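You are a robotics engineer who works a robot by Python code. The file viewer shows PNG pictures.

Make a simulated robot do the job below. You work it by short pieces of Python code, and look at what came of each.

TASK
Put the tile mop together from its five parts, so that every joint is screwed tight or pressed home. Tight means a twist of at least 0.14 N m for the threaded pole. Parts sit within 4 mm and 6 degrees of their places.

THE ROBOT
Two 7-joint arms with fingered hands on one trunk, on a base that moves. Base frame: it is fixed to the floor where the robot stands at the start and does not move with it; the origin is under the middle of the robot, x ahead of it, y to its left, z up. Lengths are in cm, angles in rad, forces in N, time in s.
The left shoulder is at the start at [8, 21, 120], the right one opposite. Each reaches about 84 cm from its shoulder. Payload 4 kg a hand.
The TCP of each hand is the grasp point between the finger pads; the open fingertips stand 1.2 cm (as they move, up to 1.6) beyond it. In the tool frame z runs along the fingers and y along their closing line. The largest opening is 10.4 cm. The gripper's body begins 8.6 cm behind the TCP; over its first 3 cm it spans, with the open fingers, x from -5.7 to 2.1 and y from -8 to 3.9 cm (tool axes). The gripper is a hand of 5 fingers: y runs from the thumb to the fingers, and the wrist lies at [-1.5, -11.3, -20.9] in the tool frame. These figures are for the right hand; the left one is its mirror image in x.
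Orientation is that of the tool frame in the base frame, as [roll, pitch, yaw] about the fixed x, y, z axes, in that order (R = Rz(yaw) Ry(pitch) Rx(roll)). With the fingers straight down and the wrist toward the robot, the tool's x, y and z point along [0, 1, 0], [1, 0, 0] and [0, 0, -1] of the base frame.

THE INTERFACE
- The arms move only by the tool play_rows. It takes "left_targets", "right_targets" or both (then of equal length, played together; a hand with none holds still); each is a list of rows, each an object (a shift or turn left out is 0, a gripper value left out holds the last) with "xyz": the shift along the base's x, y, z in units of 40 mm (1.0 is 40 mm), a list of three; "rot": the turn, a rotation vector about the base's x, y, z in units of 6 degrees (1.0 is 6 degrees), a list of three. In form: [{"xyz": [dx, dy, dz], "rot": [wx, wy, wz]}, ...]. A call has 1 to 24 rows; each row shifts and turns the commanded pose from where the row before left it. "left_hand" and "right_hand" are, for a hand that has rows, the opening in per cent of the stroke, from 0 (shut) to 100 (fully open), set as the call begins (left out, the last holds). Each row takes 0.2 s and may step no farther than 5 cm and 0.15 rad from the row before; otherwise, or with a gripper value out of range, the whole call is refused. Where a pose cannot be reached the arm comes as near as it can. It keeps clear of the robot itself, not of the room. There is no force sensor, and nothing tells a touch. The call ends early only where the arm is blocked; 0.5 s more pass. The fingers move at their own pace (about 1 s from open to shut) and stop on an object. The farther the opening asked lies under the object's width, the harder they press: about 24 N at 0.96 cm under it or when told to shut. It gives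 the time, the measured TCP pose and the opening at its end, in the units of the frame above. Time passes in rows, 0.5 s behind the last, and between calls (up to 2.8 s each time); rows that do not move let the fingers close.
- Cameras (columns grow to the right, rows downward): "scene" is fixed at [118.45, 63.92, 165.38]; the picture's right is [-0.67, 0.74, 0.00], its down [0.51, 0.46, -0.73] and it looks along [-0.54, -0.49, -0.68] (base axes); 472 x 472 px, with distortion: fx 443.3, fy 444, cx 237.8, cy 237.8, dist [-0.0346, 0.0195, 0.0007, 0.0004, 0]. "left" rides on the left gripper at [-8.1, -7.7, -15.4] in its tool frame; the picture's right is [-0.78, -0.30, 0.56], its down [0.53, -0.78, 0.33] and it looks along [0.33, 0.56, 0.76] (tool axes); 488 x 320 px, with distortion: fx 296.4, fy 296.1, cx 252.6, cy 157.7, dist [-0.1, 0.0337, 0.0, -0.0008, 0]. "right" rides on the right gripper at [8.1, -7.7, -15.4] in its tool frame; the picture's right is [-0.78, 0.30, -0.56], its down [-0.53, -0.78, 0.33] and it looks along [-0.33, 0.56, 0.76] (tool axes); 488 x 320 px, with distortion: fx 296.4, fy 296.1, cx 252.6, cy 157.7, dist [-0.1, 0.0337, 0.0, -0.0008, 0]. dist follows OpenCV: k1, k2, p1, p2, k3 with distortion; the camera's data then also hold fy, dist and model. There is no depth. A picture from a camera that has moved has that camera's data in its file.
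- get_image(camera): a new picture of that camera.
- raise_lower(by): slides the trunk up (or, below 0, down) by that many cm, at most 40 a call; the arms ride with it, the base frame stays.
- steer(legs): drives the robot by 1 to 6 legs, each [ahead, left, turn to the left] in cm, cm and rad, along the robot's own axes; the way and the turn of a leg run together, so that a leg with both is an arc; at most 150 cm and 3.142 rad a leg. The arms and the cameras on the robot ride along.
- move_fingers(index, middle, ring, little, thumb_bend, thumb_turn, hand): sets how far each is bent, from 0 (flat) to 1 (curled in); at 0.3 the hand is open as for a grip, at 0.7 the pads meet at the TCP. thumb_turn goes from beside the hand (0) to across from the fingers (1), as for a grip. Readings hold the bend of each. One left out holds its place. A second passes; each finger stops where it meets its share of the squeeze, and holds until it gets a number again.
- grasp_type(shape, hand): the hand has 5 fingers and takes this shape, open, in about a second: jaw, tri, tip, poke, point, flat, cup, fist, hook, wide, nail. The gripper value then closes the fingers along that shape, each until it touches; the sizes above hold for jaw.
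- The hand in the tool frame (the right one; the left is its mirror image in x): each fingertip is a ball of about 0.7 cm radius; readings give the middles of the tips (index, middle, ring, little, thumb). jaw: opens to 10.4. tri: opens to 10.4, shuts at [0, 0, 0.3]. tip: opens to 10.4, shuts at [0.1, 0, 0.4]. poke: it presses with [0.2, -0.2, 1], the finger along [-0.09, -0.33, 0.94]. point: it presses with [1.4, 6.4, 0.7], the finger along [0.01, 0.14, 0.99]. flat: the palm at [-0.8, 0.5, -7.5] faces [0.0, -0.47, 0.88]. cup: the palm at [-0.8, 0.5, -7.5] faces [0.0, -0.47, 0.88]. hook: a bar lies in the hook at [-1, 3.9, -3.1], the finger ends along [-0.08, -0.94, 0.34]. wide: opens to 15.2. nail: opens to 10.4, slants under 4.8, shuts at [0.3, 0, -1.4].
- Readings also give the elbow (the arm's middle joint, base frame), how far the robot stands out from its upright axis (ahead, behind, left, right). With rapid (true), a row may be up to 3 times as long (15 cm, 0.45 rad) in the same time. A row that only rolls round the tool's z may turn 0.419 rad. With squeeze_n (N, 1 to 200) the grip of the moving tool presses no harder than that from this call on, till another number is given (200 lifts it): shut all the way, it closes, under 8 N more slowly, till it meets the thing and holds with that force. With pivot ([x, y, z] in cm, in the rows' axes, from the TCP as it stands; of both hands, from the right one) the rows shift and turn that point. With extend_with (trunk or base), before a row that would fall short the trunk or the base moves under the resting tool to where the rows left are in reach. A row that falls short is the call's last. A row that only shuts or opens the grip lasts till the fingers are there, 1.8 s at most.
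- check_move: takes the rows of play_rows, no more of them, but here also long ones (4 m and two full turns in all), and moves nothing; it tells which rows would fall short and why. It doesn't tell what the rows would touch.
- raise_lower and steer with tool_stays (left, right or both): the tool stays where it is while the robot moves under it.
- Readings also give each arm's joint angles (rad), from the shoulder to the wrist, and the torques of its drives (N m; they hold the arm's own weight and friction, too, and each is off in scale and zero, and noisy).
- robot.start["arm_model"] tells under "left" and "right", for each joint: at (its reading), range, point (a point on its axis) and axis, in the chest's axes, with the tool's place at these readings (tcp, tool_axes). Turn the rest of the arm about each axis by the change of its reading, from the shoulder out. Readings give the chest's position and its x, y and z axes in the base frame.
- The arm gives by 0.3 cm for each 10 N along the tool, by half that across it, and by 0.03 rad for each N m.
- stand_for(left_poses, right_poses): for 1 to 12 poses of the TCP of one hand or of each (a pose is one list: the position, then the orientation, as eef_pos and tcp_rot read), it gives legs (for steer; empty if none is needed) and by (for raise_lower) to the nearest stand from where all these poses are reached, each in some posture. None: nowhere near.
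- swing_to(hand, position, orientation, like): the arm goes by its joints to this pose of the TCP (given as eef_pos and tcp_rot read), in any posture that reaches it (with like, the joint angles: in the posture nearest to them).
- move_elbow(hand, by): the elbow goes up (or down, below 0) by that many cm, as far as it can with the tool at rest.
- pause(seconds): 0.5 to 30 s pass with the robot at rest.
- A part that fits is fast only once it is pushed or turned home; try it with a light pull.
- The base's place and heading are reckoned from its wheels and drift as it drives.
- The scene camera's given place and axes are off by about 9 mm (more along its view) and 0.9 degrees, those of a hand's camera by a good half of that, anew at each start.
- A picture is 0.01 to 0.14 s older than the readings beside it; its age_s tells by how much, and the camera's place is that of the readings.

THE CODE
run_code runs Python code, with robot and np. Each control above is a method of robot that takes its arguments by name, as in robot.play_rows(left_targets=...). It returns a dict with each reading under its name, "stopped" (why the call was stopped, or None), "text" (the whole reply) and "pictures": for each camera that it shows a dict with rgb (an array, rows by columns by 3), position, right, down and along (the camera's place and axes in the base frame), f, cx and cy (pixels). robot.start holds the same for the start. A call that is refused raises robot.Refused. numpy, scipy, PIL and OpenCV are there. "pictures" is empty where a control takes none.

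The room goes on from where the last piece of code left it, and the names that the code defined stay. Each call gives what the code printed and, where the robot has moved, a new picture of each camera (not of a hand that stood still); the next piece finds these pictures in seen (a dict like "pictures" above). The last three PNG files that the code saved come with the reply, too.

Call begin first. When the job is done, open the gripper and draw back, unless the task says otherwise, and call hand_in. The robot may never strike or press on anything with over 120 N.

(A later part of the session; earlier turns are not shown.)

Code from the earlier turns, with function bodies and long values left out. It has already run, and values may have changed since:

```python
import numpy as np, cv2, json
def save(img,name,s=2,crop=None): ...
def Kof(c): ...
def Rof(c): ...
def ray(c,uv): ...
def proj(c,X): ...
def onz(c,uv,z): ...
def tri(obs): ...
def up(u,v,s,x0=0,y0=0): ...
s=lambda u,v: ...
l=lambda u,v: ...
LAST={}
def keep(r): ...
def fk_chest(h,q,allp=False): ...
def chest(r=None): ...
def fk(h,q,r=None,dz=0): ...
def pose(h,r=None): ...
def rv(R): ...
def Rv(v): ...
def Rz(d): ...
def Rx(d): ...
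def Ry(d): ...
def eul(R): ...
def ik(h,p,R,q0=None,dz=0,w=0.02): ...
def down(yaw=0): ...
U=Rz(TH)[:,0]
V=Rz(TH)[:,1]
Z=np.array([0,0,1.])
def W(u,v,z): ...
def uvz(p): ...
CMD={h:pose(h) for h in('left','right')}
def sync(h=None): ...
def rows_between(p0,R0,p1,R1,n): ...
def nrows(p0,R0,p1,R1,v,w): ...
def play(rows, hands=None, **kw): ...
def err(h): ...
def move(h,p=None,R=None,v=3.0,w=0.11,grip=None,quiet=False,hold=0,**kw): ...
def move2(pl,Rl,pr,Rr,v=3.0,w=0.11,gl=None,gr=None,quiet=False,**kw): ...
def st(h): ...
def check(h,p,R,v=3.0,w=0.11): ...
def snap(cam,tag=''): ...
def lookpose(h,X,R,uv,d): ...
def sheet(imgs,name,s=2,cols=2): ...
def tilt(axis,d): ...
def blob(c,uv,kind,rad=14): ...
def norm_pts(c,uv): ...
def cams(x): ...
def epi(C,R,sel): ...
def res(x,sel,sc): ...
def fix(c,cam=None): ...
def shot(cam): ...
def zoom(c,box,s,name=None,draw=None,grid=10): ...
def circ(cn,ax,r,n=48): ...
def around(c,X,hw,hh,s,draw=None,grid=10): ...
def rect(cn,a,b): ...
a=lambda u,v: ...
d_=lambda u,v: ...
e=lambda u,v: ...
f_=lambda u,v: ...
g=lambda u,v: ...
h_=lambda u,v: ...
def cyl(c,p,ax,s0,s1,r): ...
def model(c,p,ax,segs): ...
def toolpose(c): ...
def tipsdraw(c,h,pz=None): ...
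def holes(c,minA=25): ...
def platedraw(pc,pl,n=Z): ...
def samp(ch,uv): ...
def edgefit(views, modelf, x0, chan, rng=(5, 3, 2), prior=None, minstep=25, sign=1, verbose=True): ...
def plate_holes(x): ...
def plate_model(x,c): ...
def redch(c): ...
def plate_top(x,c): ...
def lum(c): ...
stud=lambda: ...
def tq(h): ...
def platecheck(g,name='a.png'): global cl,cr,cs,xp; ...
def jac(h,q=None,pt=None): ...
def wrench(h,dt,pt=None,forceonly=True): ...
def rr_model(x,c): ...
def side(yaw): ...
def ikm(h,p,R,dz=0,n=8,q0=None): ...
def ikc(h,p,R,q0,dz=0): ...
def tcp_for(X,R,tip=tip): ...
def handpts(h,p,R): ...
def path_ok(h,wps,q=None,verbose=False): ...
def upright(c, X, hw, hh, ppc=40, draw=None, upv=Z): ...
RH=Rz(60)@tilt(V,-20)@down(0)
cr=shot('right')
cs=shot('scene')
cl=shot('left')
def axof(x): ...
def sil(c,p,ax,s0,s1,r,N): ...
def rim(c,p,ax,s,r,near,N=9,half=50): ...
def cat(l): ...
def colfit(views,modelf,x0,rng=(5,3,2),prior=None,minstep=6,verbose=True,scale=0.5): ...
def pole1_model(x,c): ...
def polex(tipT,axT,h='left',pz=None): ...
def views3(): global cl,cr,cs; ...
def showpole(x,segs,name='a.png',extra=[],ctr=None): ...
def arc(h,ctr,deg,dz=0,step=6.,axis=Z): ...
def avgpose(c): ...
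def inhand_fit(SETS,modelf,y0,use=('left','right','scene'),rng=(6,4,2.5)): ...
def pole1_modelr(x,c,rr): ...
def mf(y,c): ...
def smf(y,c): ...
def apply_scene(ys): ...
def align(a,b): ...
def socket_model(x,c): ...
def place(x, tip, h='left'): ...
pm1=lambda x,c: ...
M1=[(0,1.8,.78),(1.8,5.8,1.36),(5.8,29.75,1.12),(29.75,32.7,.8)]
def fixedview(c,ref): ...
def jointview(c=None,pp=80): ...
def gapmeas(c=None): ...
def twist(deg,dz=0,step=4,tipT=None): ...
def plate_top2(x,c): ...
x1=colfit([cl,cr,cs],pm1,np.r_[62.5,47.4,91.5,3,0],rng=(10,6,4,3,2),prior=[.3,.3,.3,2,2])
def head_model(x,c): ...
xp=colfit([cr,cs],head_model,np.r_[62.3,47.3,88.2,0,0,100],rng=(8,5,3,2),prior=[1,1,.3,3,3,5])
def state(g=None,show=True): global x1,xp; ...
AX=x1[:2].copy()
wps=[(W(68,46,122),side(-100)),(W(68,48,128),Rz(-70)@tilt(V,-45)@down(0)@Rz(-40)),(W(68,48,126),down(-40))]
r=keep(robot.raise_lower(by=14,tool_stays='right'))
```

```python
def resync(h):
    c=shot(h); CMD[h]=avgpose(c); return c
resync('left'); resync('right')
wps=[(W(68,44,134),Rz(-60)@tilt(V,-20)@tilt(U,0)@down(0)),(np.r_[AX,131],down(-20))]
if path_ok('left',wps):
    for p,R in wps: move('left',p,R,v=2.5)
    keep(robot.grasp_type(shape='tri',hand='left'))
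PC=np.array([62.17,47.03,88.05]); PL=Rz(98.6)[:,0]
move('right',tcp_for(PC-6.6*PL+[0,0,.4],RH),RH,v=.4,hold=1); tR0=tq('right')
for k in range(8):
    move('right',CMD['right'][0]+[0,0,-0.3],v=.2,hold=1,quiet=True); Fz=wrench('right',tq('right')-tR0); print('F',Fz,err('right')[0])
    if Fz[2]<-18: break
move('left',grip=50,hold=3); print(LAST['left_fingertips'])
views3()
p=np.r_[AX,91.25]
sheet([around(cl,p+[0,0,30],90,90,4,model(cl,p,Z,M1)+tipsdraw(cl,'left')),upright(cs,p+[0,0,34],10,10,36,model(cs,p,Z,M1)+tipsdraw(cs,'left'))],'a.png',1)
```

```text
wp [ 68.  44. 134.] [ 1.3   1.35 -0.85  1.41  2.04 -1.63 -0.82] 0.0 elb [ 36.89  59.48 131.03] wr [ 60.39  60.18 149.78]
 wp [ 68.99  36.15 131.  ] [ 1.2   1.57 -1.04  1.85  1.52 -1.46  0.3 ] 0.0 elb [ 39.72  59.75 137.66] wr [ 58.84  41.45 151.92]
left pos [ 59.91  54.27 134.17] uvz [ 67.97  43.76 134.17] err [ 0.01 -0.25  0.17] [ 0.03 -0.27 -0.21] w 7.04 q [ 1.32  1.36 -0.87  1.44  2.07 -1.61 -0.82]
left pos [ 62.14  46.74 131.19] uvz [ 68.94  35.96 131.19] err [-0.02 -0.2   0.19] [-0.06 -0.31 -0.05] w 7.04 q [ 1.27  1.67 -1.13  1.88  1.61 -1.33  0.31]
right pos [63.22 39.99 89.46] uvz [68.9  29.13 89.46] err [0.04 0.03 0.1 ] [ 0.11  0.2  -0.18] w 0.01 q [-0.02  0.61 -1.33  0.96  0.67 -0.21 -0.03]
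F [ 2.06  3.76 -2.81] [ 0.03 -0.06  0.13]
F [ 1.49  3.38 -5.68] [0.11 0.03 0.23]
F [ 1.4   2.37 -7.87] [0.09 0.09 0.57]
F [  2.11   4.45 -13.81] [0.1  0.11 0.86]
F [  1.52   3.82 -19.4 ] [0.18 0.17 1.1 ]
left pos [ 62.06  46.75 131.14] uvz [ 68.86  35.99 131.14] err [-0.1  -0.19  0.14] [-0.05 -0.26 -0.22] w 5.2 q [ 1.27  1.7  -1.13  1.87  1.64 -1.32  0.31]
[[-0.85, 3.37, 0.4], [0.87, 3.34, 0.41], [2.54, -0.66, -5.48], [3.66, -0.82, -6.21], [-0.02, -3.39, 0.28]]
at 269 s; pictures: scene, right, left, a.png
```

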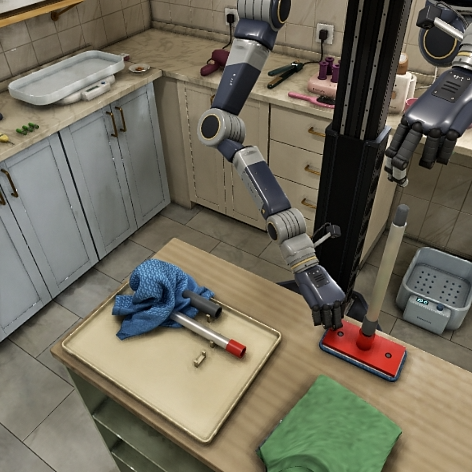

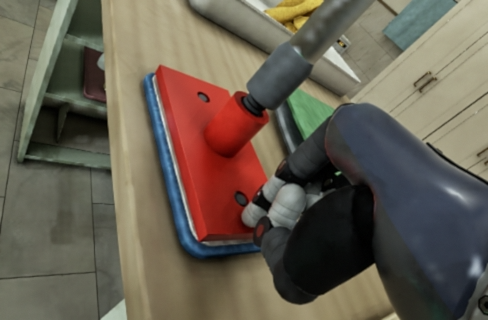

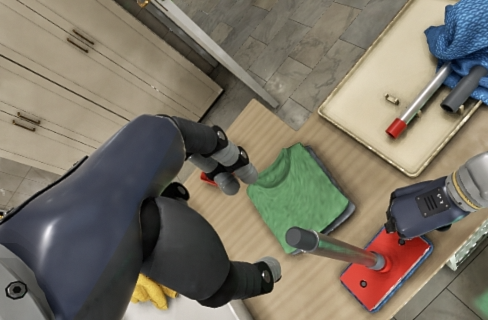

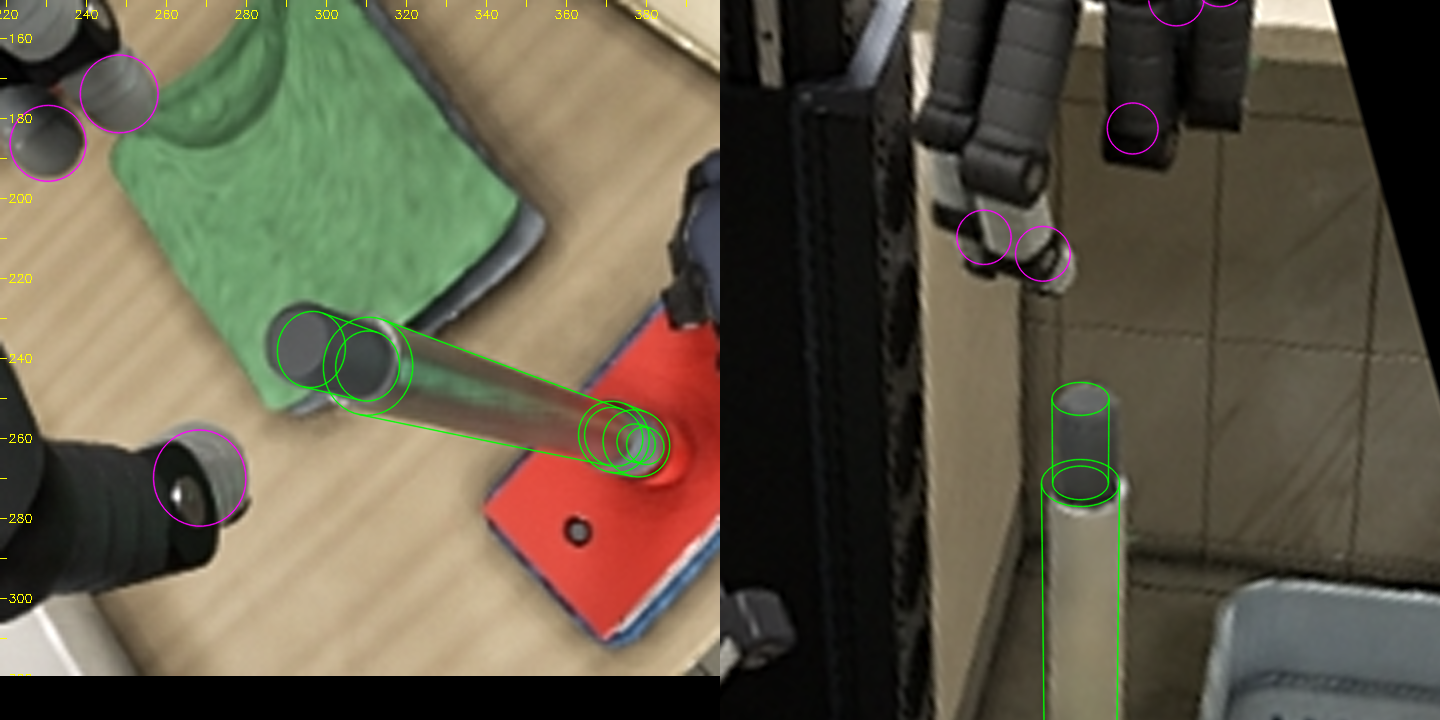

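```python
def top_model(x,c,L=29.75,Ls=32.7):
    p=x[:3];ax=axof(x)
    if c['cam']=='left': l=[sil(c,p,ax,L-9,L-.6,1.12,16),sil(c,p,ax,L+1,Ls-.6,.8,8),rim(c,p,ax,Ls-.1,.72,False,12,70)]
    elif c['cam']=='right': l=[sil(c,p,ax,2.2,5.0,1.36,20),rim(c,p,ax,1.8,1.36,True,half=75)]
    else: l=[sil(c,p,ax,2.2,5.0,1.36,10),sil(c,p,ax,7,L-.5,1.12,40),sil(c,p,ax,L+.6,Ls-.5,.8,8),rim(c,p,ax,L,1.12,True,5)]
    return cat(l)
xa=colfit([cl,cr,cs],top_model,np.r_[AX,91.25,.3,.3],rng=(4,3,2),prior=[.3,.3,.3,1,1]); print(xa,xa[:3]+axof(xa)*28)
move('left',np.r_[(xa[:3]+axof(xa)*28)[:2],128],down(50),v=2,w=.14,hold=1); print(uvz(LAST['left_elbow']))
views3()
xb=colfit([cl,cr,cs],top_model,xa,rng=(4,3,2),prior=[.3,.3,.3,1,1]); print(xb,xb[:3]+axof(xb)*28, toolpose(cl)[0])
sheet([around(cl,xb[:3]+[0,0,30],90,90,4,model(cl,xb[:3],axof(xb),M1)+tipsdraw(cl,'left')),upright(cs,xb[:3]+[0,0,34],10,10,36,model(cs,xb[:3],axof(xb),M1)+tipsdraw(cs,'left'))],'a.png',1)
```

```text
left 51 / 60 0.75; right 45 / 49 0.16; scene 110 / 121 0.16; 
[62.15 47.04 91.32  0.69  0.4 ] [ 62.48  47.23 119.31]
left pos [ 62.51  46.94 128.18] uvz [ 69.34  36.1  128.18] err [ 0.03 -0.29  0.18] [ 0.39  0.03 -0.2 ] w 5.2 q [ 0.87  1.74 -1.3   1.9   1.17 -1.96  1.75]
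[ 48.38  54.96 143.51]
left 58 / 60 0.51; right 49 / 49 0.24; scene 112 / 121 0.16; 
[62.14 46.95 91.35 -0.21  0.25] [ 62.04  47.08 119.35] [ 62.37  46.96 128.23]
at 272 s; pictures: scene, left, a.png
```

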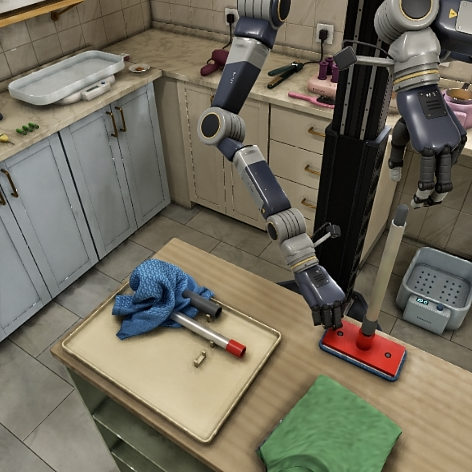

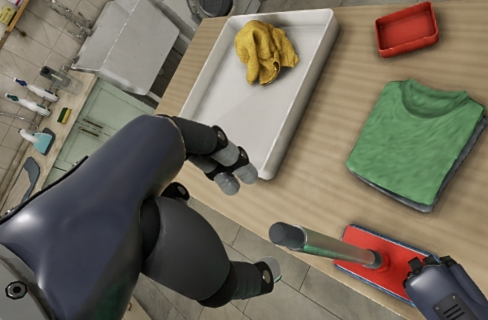

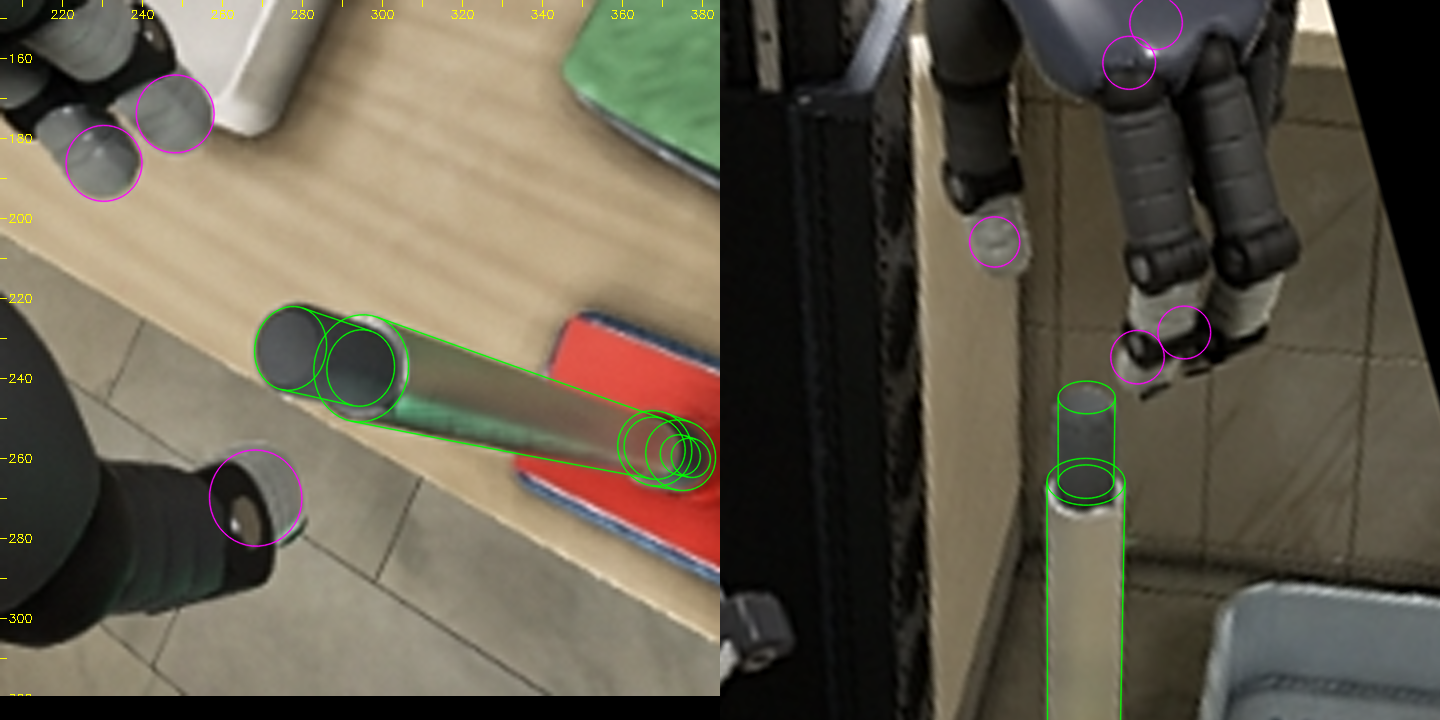

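```python
TOP=np.array([62.25,47.15,119.3])
CMD['left']=avgpose(cl)
move('left',TOP,down(50),v=1.2,hold=1)
views3(); CR0=cr; so=PC+[0,0,4.1]; cs_a=cs; cl_a=cl
def top2(x,c):
    p=x[:3];ax=axof(x); L=29.75;Ls=32.7
    if c['cam']=='left': l=[sil(c,p,ax,L-14,L-3,1.12,24),sil(c,p,ax,L-1.2,L-.3,1.12,4),rim(c,p,ax,L,1.12,True,9,70)]
    elif c['cam']=='right': l=[sil(c,p,ax,2.2,5.0,1.36,20),rim(c,p,ax,1.8,1.36,True,half=75)]
    else: l=[sil(c,p,ax,2.2,5.0,1.36,10),sil(c,p,ax,7,L-6,1.12,40)]
    return cat(l)
xb=colfit([cl,cr,cs],top2,np.r_[62.14,47,91.33,.25,.3],rng=(4,3,2),prior=[.3,.3,.3,1,1]); p,R=toolpose(cl); print(xb,xb[:3]+axof(xb)*28,'in hand',R.T@(xb[:3]+axof(xb)*28-p))
r=move('left',grip=0,hold=5,squeeze_n=14); print(r['left_fingertips'])
views3()
xc=colfit([cl,cr,cs],top2,xb,rng=(4,3,2),prior=[.3,.3,.3,1,1]); p,R=toolpose(cl); print(xc,xc[:3]+axof(xc)*28,'in hand',R.T@(xc[:3]+axof(xc)*28-p))
sheet([around(c,TOP,90,90,4,model(c,x_[:3],axof(x_),M1)+tipsdraw(c,'left')) for c,x_ in((cl_a,xb),(cl,xc))]+[upright(c,TOP-[0,0,8],10,12,30,model(c,xb[:3],axof(xb),M1)) for c in (cs_a,cs)],'a.png',1)
```

```text
left pos [ 62.41  47.22 119.15] uvz [ 69.28  36.39 119.15] err [ 0.16  0.07 -0.15] [-0.22 -0.2  -0.03] w 5.2 q [ 0.9   1.69 -1.6   1.97  1.06 -1.72  1.91]
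left 65 / 65 0.33; right 46 / 49 0.2; scene 98 / 100 0.15; 
[62.16 46.98 91.31  0.09  0.15] [ 62.21  47.05 119.31] in hand [ 0.28 -0.05  0.03]
left pos [ 62.42  47.23 119.17] uvz [ 69.3   36.4  119.17] err [ 0.17  0.08 -0.13] [-0.22 -0.2  -0.03] w 1.39 q [ 0.9   1.69 -1.6   1.97  1.06 -1.72  1.91]
[[-0.79, 0.99, 0.34], [0.88, 1.06, 0.42], [2.46, -0.54, -6.68], [3.67, -0.58, -7.06], [-0.04, -1.86, 0.28]]
left 57 / 65 0.38; right 47 / 49 0.17; scene 96 / 100 0.14; 
[62.09 46.85 91.33  0.4   0.5 ] [ 62.28  47.1  119.33] in hand [0.24 0.01 0.03]
at 278 s; pictures: scene, left, a.png
```

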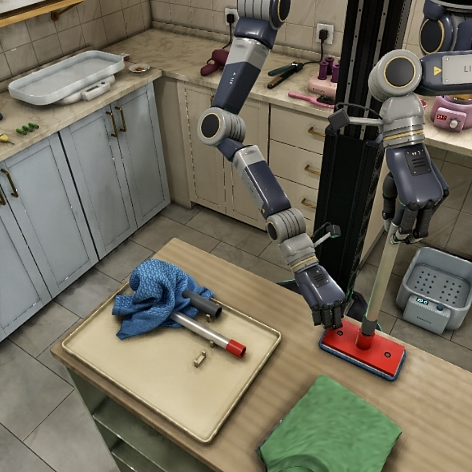

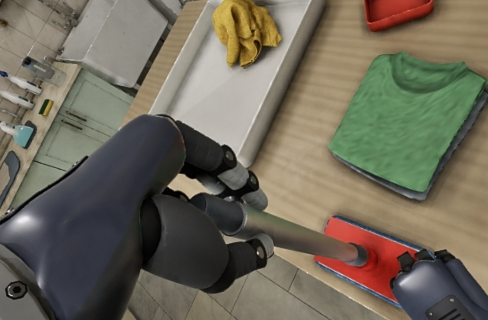

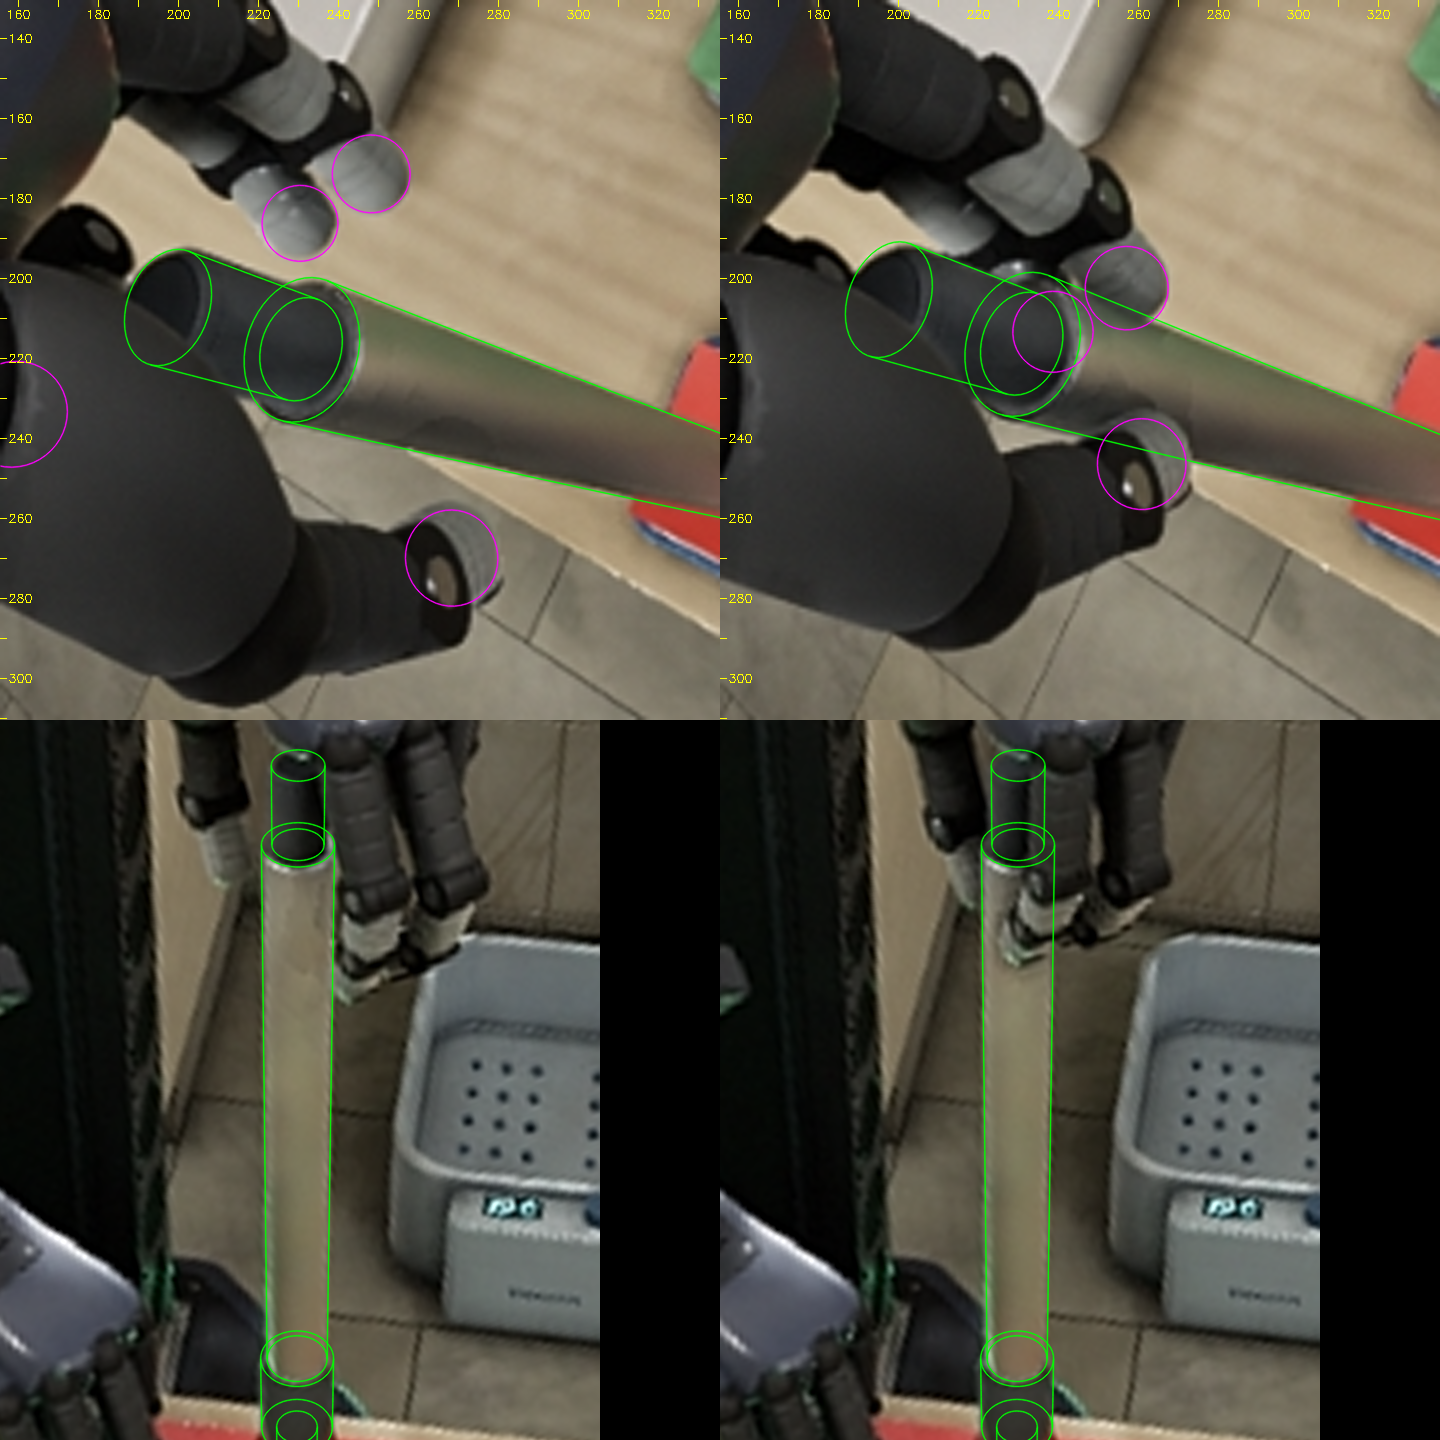

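```python
def gap_model(x,c):
    p=np.r_[x[:2],0]; ax=Z
    l=[sil(c,p,ax,x[2]+.4,x[2]+3.2,1.36,14),rim(c,p,ax,x[2],1.36,True,15,70),sil(c,p,ax,x[3]-3,x[3]-.4,1.55,14),rim(c,p,ax,x[3]-4.1,1.55,True,15,60),rim(c,p,ax,x[2]+4.05,1.15,True,11,55)]
    return cat(l)
GAP=[93.1,92.15]
def gap(c=None):
    c=fixedview(c or shot('right'),CR0)
    g=colfit([c],gap_model,np.r_[PC[:2],GAP],rng=(4,3,2),prior=[.05,.05,.5,.5],verbose=False); GAP[:]=g[2:]; return round(g[2]-g[3],2)
PIV=np.array([.1,-.12,0])
ims=[jointview()]; print('gap',gap(),GAP); LOG=[]
for k in range(4):
    twist(-42.5,dz=-.06,step=7.5,tipT=PIV); c=shot('right'); ims.append(jointview(c)); LOG.append(tq('left'))
    print('gap',gap(c),np.array(GAP),'err',*err('left'),'w',LAST['left_grip_width'],'tq',tq('left'),np.array(LAST['left_joint angles']))
    if LAST['stopped']: break
print(LAST['left_fingertips'])
sheet(ims,'a.png',1,5)
```

```text
gap 1.06 [np.float64(93.08787115892665), np.float64(92.03050819290252)]
gap 1.03 [93.03 91.99] err [ 0.19 -0.18  0.08] [-0.1  -0.25 -0.16] w 1.25 tq [ 0.13 10.48  4.56 -2.01 -1.12  0.12 -0.1 ] [ 1.22  1.67 -1.58  2.07  1.08 -1.18  1.11]
gap 0.97 [92.97 92.  ] err [ 0.17 -0.17 -0.03] [-0.24  0.15 -0.11] w 1.25 tq [ 0.77 11.08  5.43 -2.12 -0.62  0.67 -0.2 ] [ 1.33  1.55 -1.51  1.87  1.63 -0.99 -0.1 ]
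gap 0.93 [92.91 91.98] err [0.02 0.02 0.09] [-0.41  0.33 -0.18] w 1.24 tq [ 0.46 12.8   5.14 -0.8   0.07  0.61 -0.13] [ 1.16  1.45 -1.41  1.52  2.   -1.39 -1.02]
gap 0.88 [92.87 91.99] err [ 0.12 -0.16 -0.  ] [ 0.05  0.04 -0.03] w 1.25 tq [ 0.54 14.06  4.28 -0.8   0.12 -0.04 -0.1 ] [ 0.9   1.49 -1.41  1.2   2.08 -1.81 -1.68]
[[-0.9, 0.92, 0.41], [0.88, 1.32, 0.43], [2.45, -0.42, -6.46], [3.67, -0.58, -7.06], [0.06, -1.64, 0.23]]
at 285 s; pictures: scene, left, a.png
```

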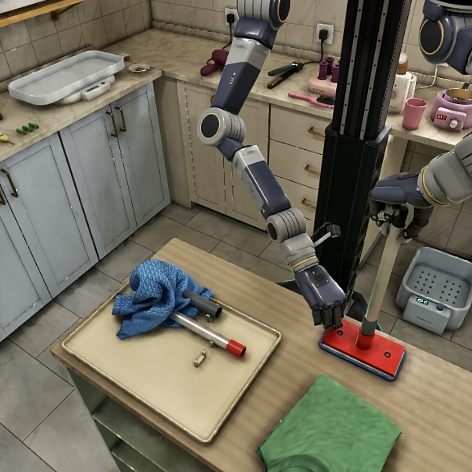

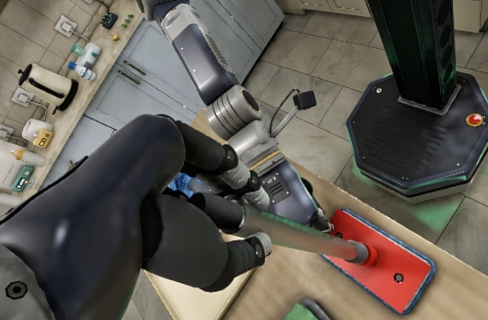

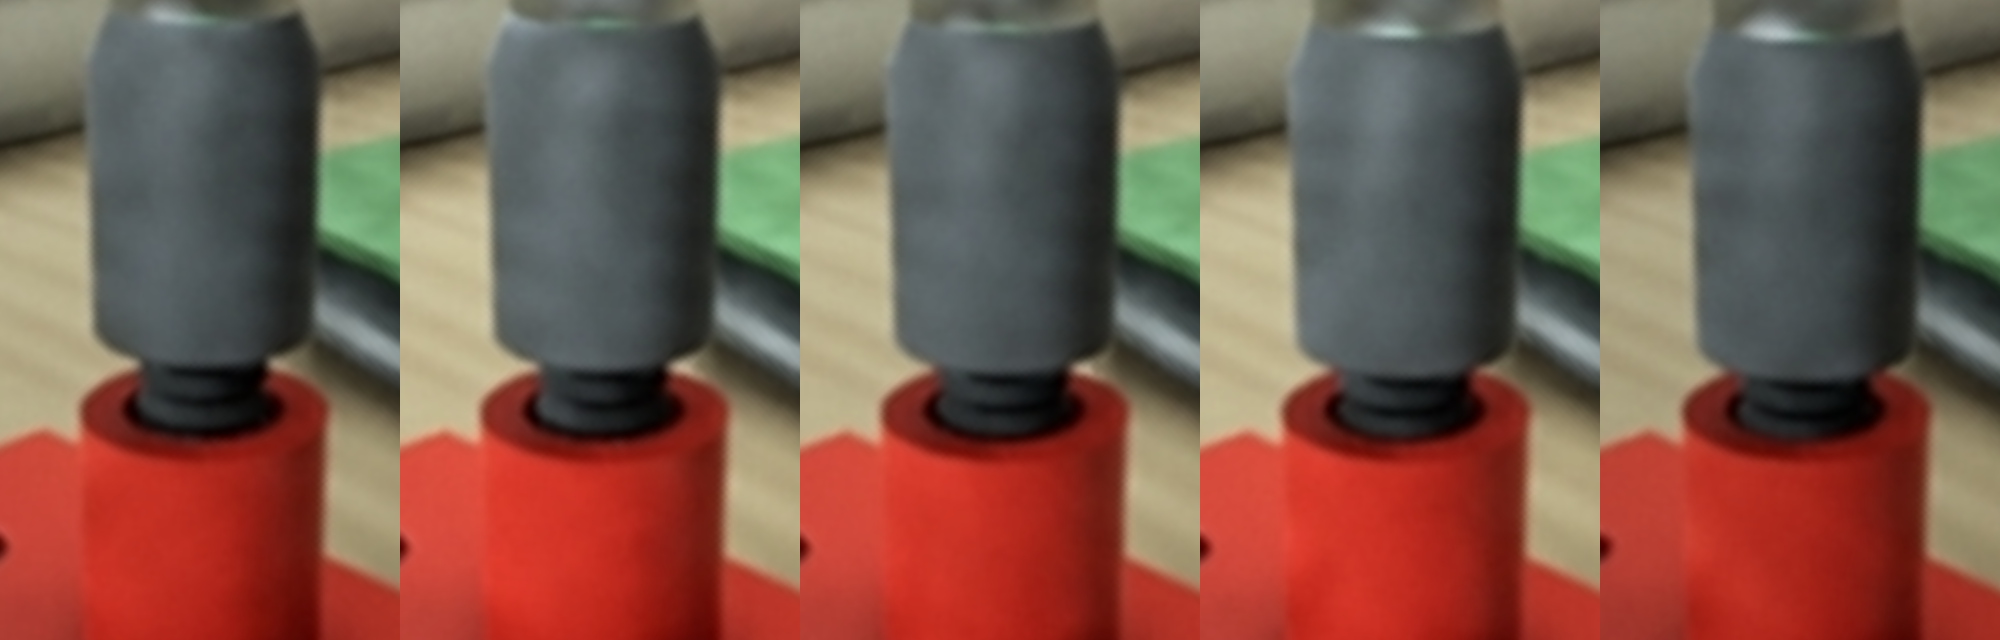

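```python
AXT=np.array([62.27,47.08])
def regrip(sq,zg=119.1,back=170):
    move('left',grip=45,hold=3,quiet=True)
    twist(back,step=8,tipT=PIV)
    c=resync('left'); R=down(-120+back); tgt=np.r_[AXT,zg]-R@PIV
    d=tgt-CMD['left'][0]
    move('left',tgt,R,v=.5,quiet=True)
    r=move('left',grip=0,hold=4,squeeze_n=sq,quiet=True); print('regrip corr',d,'tips',np.array(r['left_fingertips'])[[0,1,4]].tolist())
def stroke(n=4,deg=-42.5,dz=-.055):
    for k in range(n):
        twist(deg,dz=dz,step=7.5,tipT=PIV); c=shot('right'); LOG.append(tq('left'))
        print('  gap',gap(c),np.array(GAP),'err',*err('left'),'w',LAST['left_grip_width'],'tq',tq('left'))
        if LAST['stopped']: return False
    return True
ims=[]
for s_ in range(3):
    g0=GAP[0]; regrip(14); ok=stroke(); ims.append(jointview())
    if not ok or g0-GAP[0]<.12: print('halt'); break
sheet(ims,'a.png',1,5)
```

```text
regrip corr [ 0.03  0.04 -0.07] tips [[-0.8, 0.92, 0.4], [0.94, 1.05, 0.33], [0.03, -1.84, 0.24]]
  gap 0.74 [93.09 92.35] err [-0.02 -0.07 -0.02] [ 0.17 -0.16  0.3 ] w 1.18 tq [-0.02 10.24  4.02 -0.55 -0.57 -0.02 -0.05]
  gap 0.77 [92.85 92.08] err [ 0.15 -0.15 -0.03] [ 0.12 -0.28 -0.11] w 1.1 tq [ 0.65 11.2   4.69 -1.36 -0.27  0.52 -0.12]
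  gap 0.78 [92.75 91.97] err [-0.15 -0.22 -0.04] [-0.54 -0.59  0.16] w 1.1 tq [ 0.55 12.99  4.58 -1.58 -0.26  0.5  -0.17]
  gap 0.71 [92.7  91.98] err [-0.08 -0.12  0.03] [-0.61 -0.38  0.14] w 1.22 tq [ 0.18 13.66  3.32 -1.   -0.21  0.11 -0.07]
regrip corr [-0.02 -0.02  0.31] tips [[-0.93, 0.57, 0.36], [0.93, 0.57, 0.28], [-0.05, -2.31, 0.28]]
  gap 0.7 [92.62 91.92] err [ 0.09 -0.19  0.12] [-0.01 -0.16 -0.39] w 0.91 tq [ 0.72 10.44  4.06 -1.05 -0.74 -0.02 -0.12]
  gap 0.64 [92.56 91.92] err [ 0.1  -0.38  0.15] [-0.35 -0.06 -0.51] w 0.95 tq [ 1.52 11.24  4.62 -2.1  -0.62  0.22 -0.2 ]
  gap 0.45 [92.68 92.22] err [ 0.24 -0.41  0.25] [-0.49 -0.26 -0.36] w 0.02 tq [ 1.4  12.78  3.62 -0.16 -0.1  -0.63 -0.03]
  gap 0.57 [92.74 92.17] err [ 0.22 -0.61  0.12] [-0.6  -0.51 -0.03] w 0.0 tq [ 2.18 14.16  2.32 -1.18 -0.62 -1.84  0.11]
halt
at 320 s; pictures: scene, left, a.png
```

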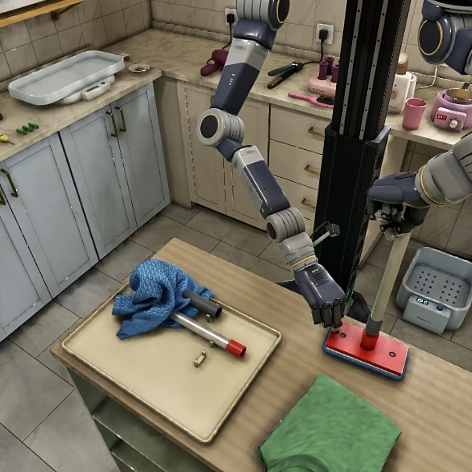

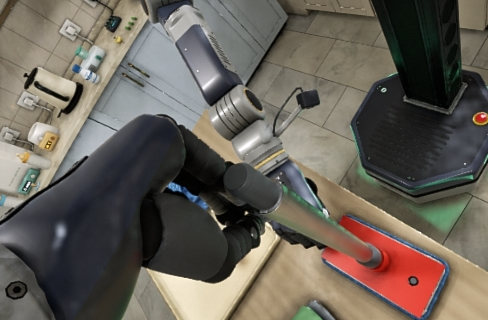

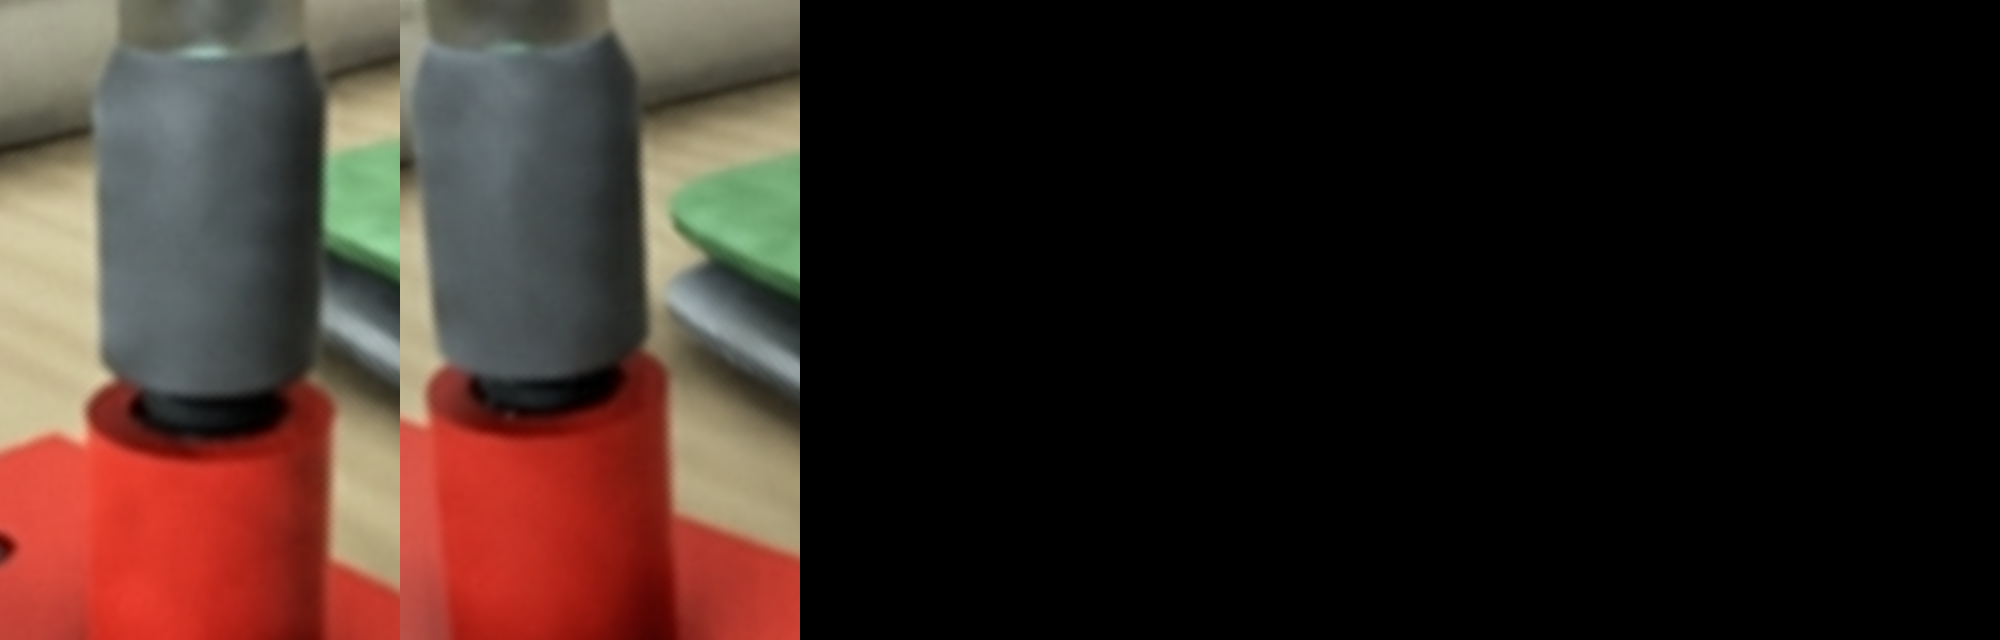

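```python
views3(); print(LAST['left_fingertips'],wrench('right',tq('right')-tR0))
best=None
xa=colfit([cl,cr,cs],top_model,np.r_[62.1,47.8,90.9,-3.5,1.5],rng=(12,8,4,3,2),prior=[.6,.6,.3,2,2]); p,R=toolpose(cl); print(xa,xa[:3]+axof(xa)*28,'in hand',R.T@(xa[:3]+axof(xa)*28-p))
xp=colfit([cr,cs,cl],head_model,np.r_[62.2,47.7,88.3,-3,0,99],rng=(8,5,3,2),prior=[1,1,.3,3,3,5]); Rp_=plate_holes(xp)[2]; print('plate',xp,'normal',np.degrees(Rp_[:2,2]))
dr=lambda c:model(c,xa[:3],axof(xa),M1)+platedraw(xp[:3],Rp_[:,0],Rp_[:,2])
sheet([zoom(cl,(180,130,488,320),2.6,None,dr(cl)+tipsdraw(cl,'left')),upright(cs,PC+[0,0,18],12,18,18,dr(cs)),upright(cr,PC+[0,0,3],10,9,36,dr(cr))],'a.png',1)
```

```text
[[-0.97, 0.06, 0.36], [0.94, -0.58, 0.11], [2.52, -0.51, -6.69], [3.76, -0.53, -7.04], [-0.24, -0.42, -0.12]] [  2.97  -0.5  -22.1 ]
left 29 / 60 0.83; right 47 / 49 0.09; scene 106 / 121 0.16; 
[61.94 47.71 90.52 -2.93  0.24] [ 60.51  47.83 118.49] in hand [-2.25 -0.58  0.58]
right 158 / 184 0.4; scene 173 / 184 0.25; left 148 / 184 0.85; 
plate [ 62.13  47.76  88.34  -4.35  -0.05 104.  ] normal [-4.21 -1.1 ]
at 320 s; pictures: a.png
```

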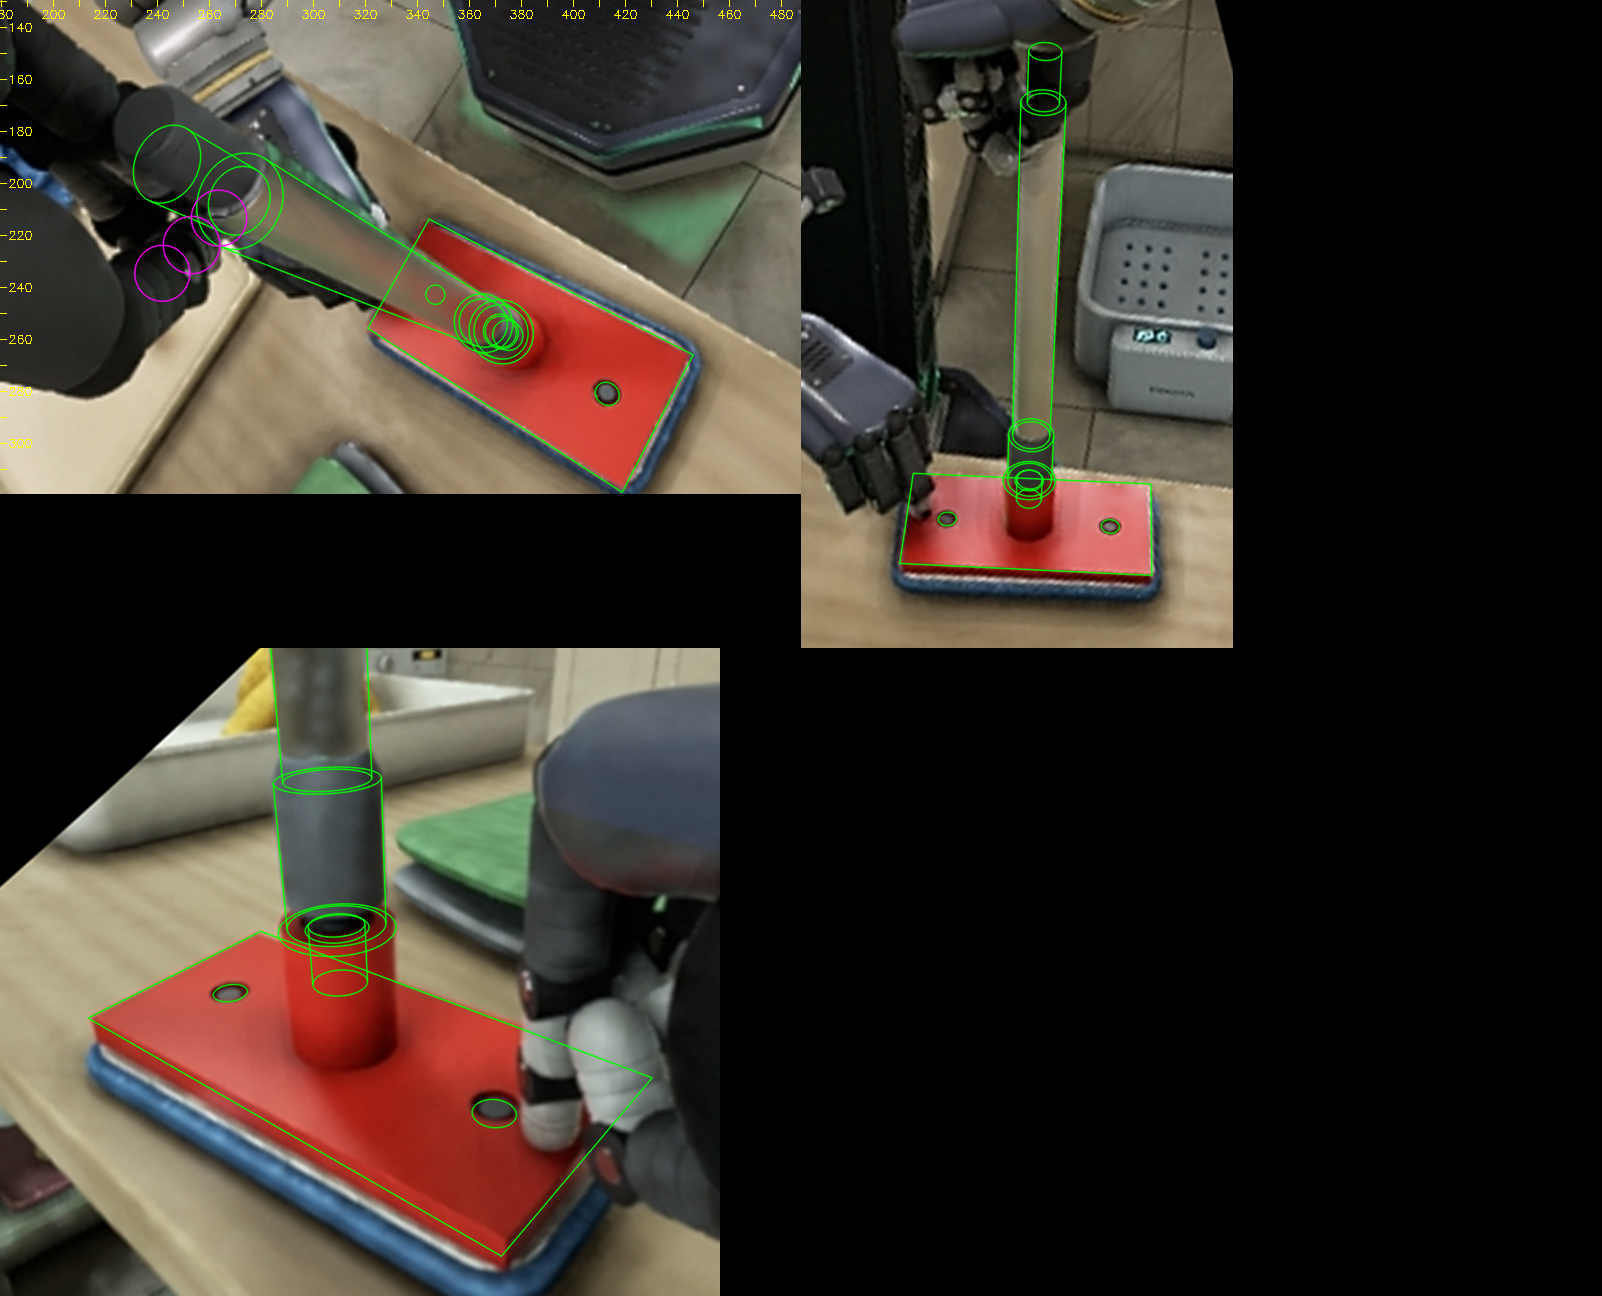

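```python
move('left',CMD['left'][0]+np.array([3.4,0.3,0]),v=.25,hold=1)
views3(); c_a=cl
move('left',grip=45,hold=3)
move('left',CMD['left'][0]+[0,0,9],v=1.2)
views3()
xp=colfit([cr,cs,cl],head_model,np.r_[62.4,47.8,88.05,0,0,103],rng=(8,5,3,2),prior=[1,1,.3,3,3,5]); Rp_=plate_holes(xp)[2]; print('plate',xp,'normal',np.degrees(Rp_[:2,2]))
xa=colfit([cl,cr,cs],top_model,np.r_[xp[:2],90.8,0,0],rng=(6,4,3,2),prior=[.3,.3,.3,1,1]); print(xa,xa[:3]+axof(xa)*28)
print(wrench('right',tq('right')-tR0),err('right'))
sheet([zoom(c_a,(180,130,488,320),2.6),upright(cs,PC+[0,0,18],12,18,18,dr(cs)),upright(cr,PC+[0,0,3],10,9,36,dr(cr)),zoom(cl,(180,130,488,320),2.6,None,dr(cl))],'a.png',1)
```

```text
left pos [ 65.5   47.33 118.93] uvz [ 72.35  36.   118.93] err [-0.03  0.03  0.05] [ 0.01  0.12 -0.08] w 0.0 q [ 0.78  1.51 -1.43  1.02  2.08 -1.82 -1.75]
left pos [ 65.5   47.32 118.93] uvz [ 72.35  35.99 118.93] err [-0.03  0.02  0.05] [ 0.01  0.12 -0.08] w 4.68 q [ 0.78  1.51 -1.43  1.02  2.08 -1.82 -1.75]
left pos [ 65.46  47.24 127.74] uvz [ 72.3   35.91 127.74] err [-0.07 -0.06 -0.14] [ 0.01  0.12 -0.08] w 4.68 q [ 0.76  1.68 -1.37  0.96  2.21 -1.94 -1.68]
right 87 / 184 0.88; scene 173 / 184 0.22; left 163 / 184 0.39; 
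plate [ 62.32  47.71  88.49  -1.9    1.3  103.41] normal [-2.15  0.82]
left 46 / 60 0.45; right 49 / 49 0.11; scene 120 / 121 0.14; 
[61.97 47.47 90.93  0.48  0.31] [ 62.2   47.62 118.93]
[  2.08   2.68 -15.49] (array([0.03, 0.18, 0.97]), array([ 0.98, -0.25, -0.12]))
at 328 s; pictures: scene, right, left, a.png
```

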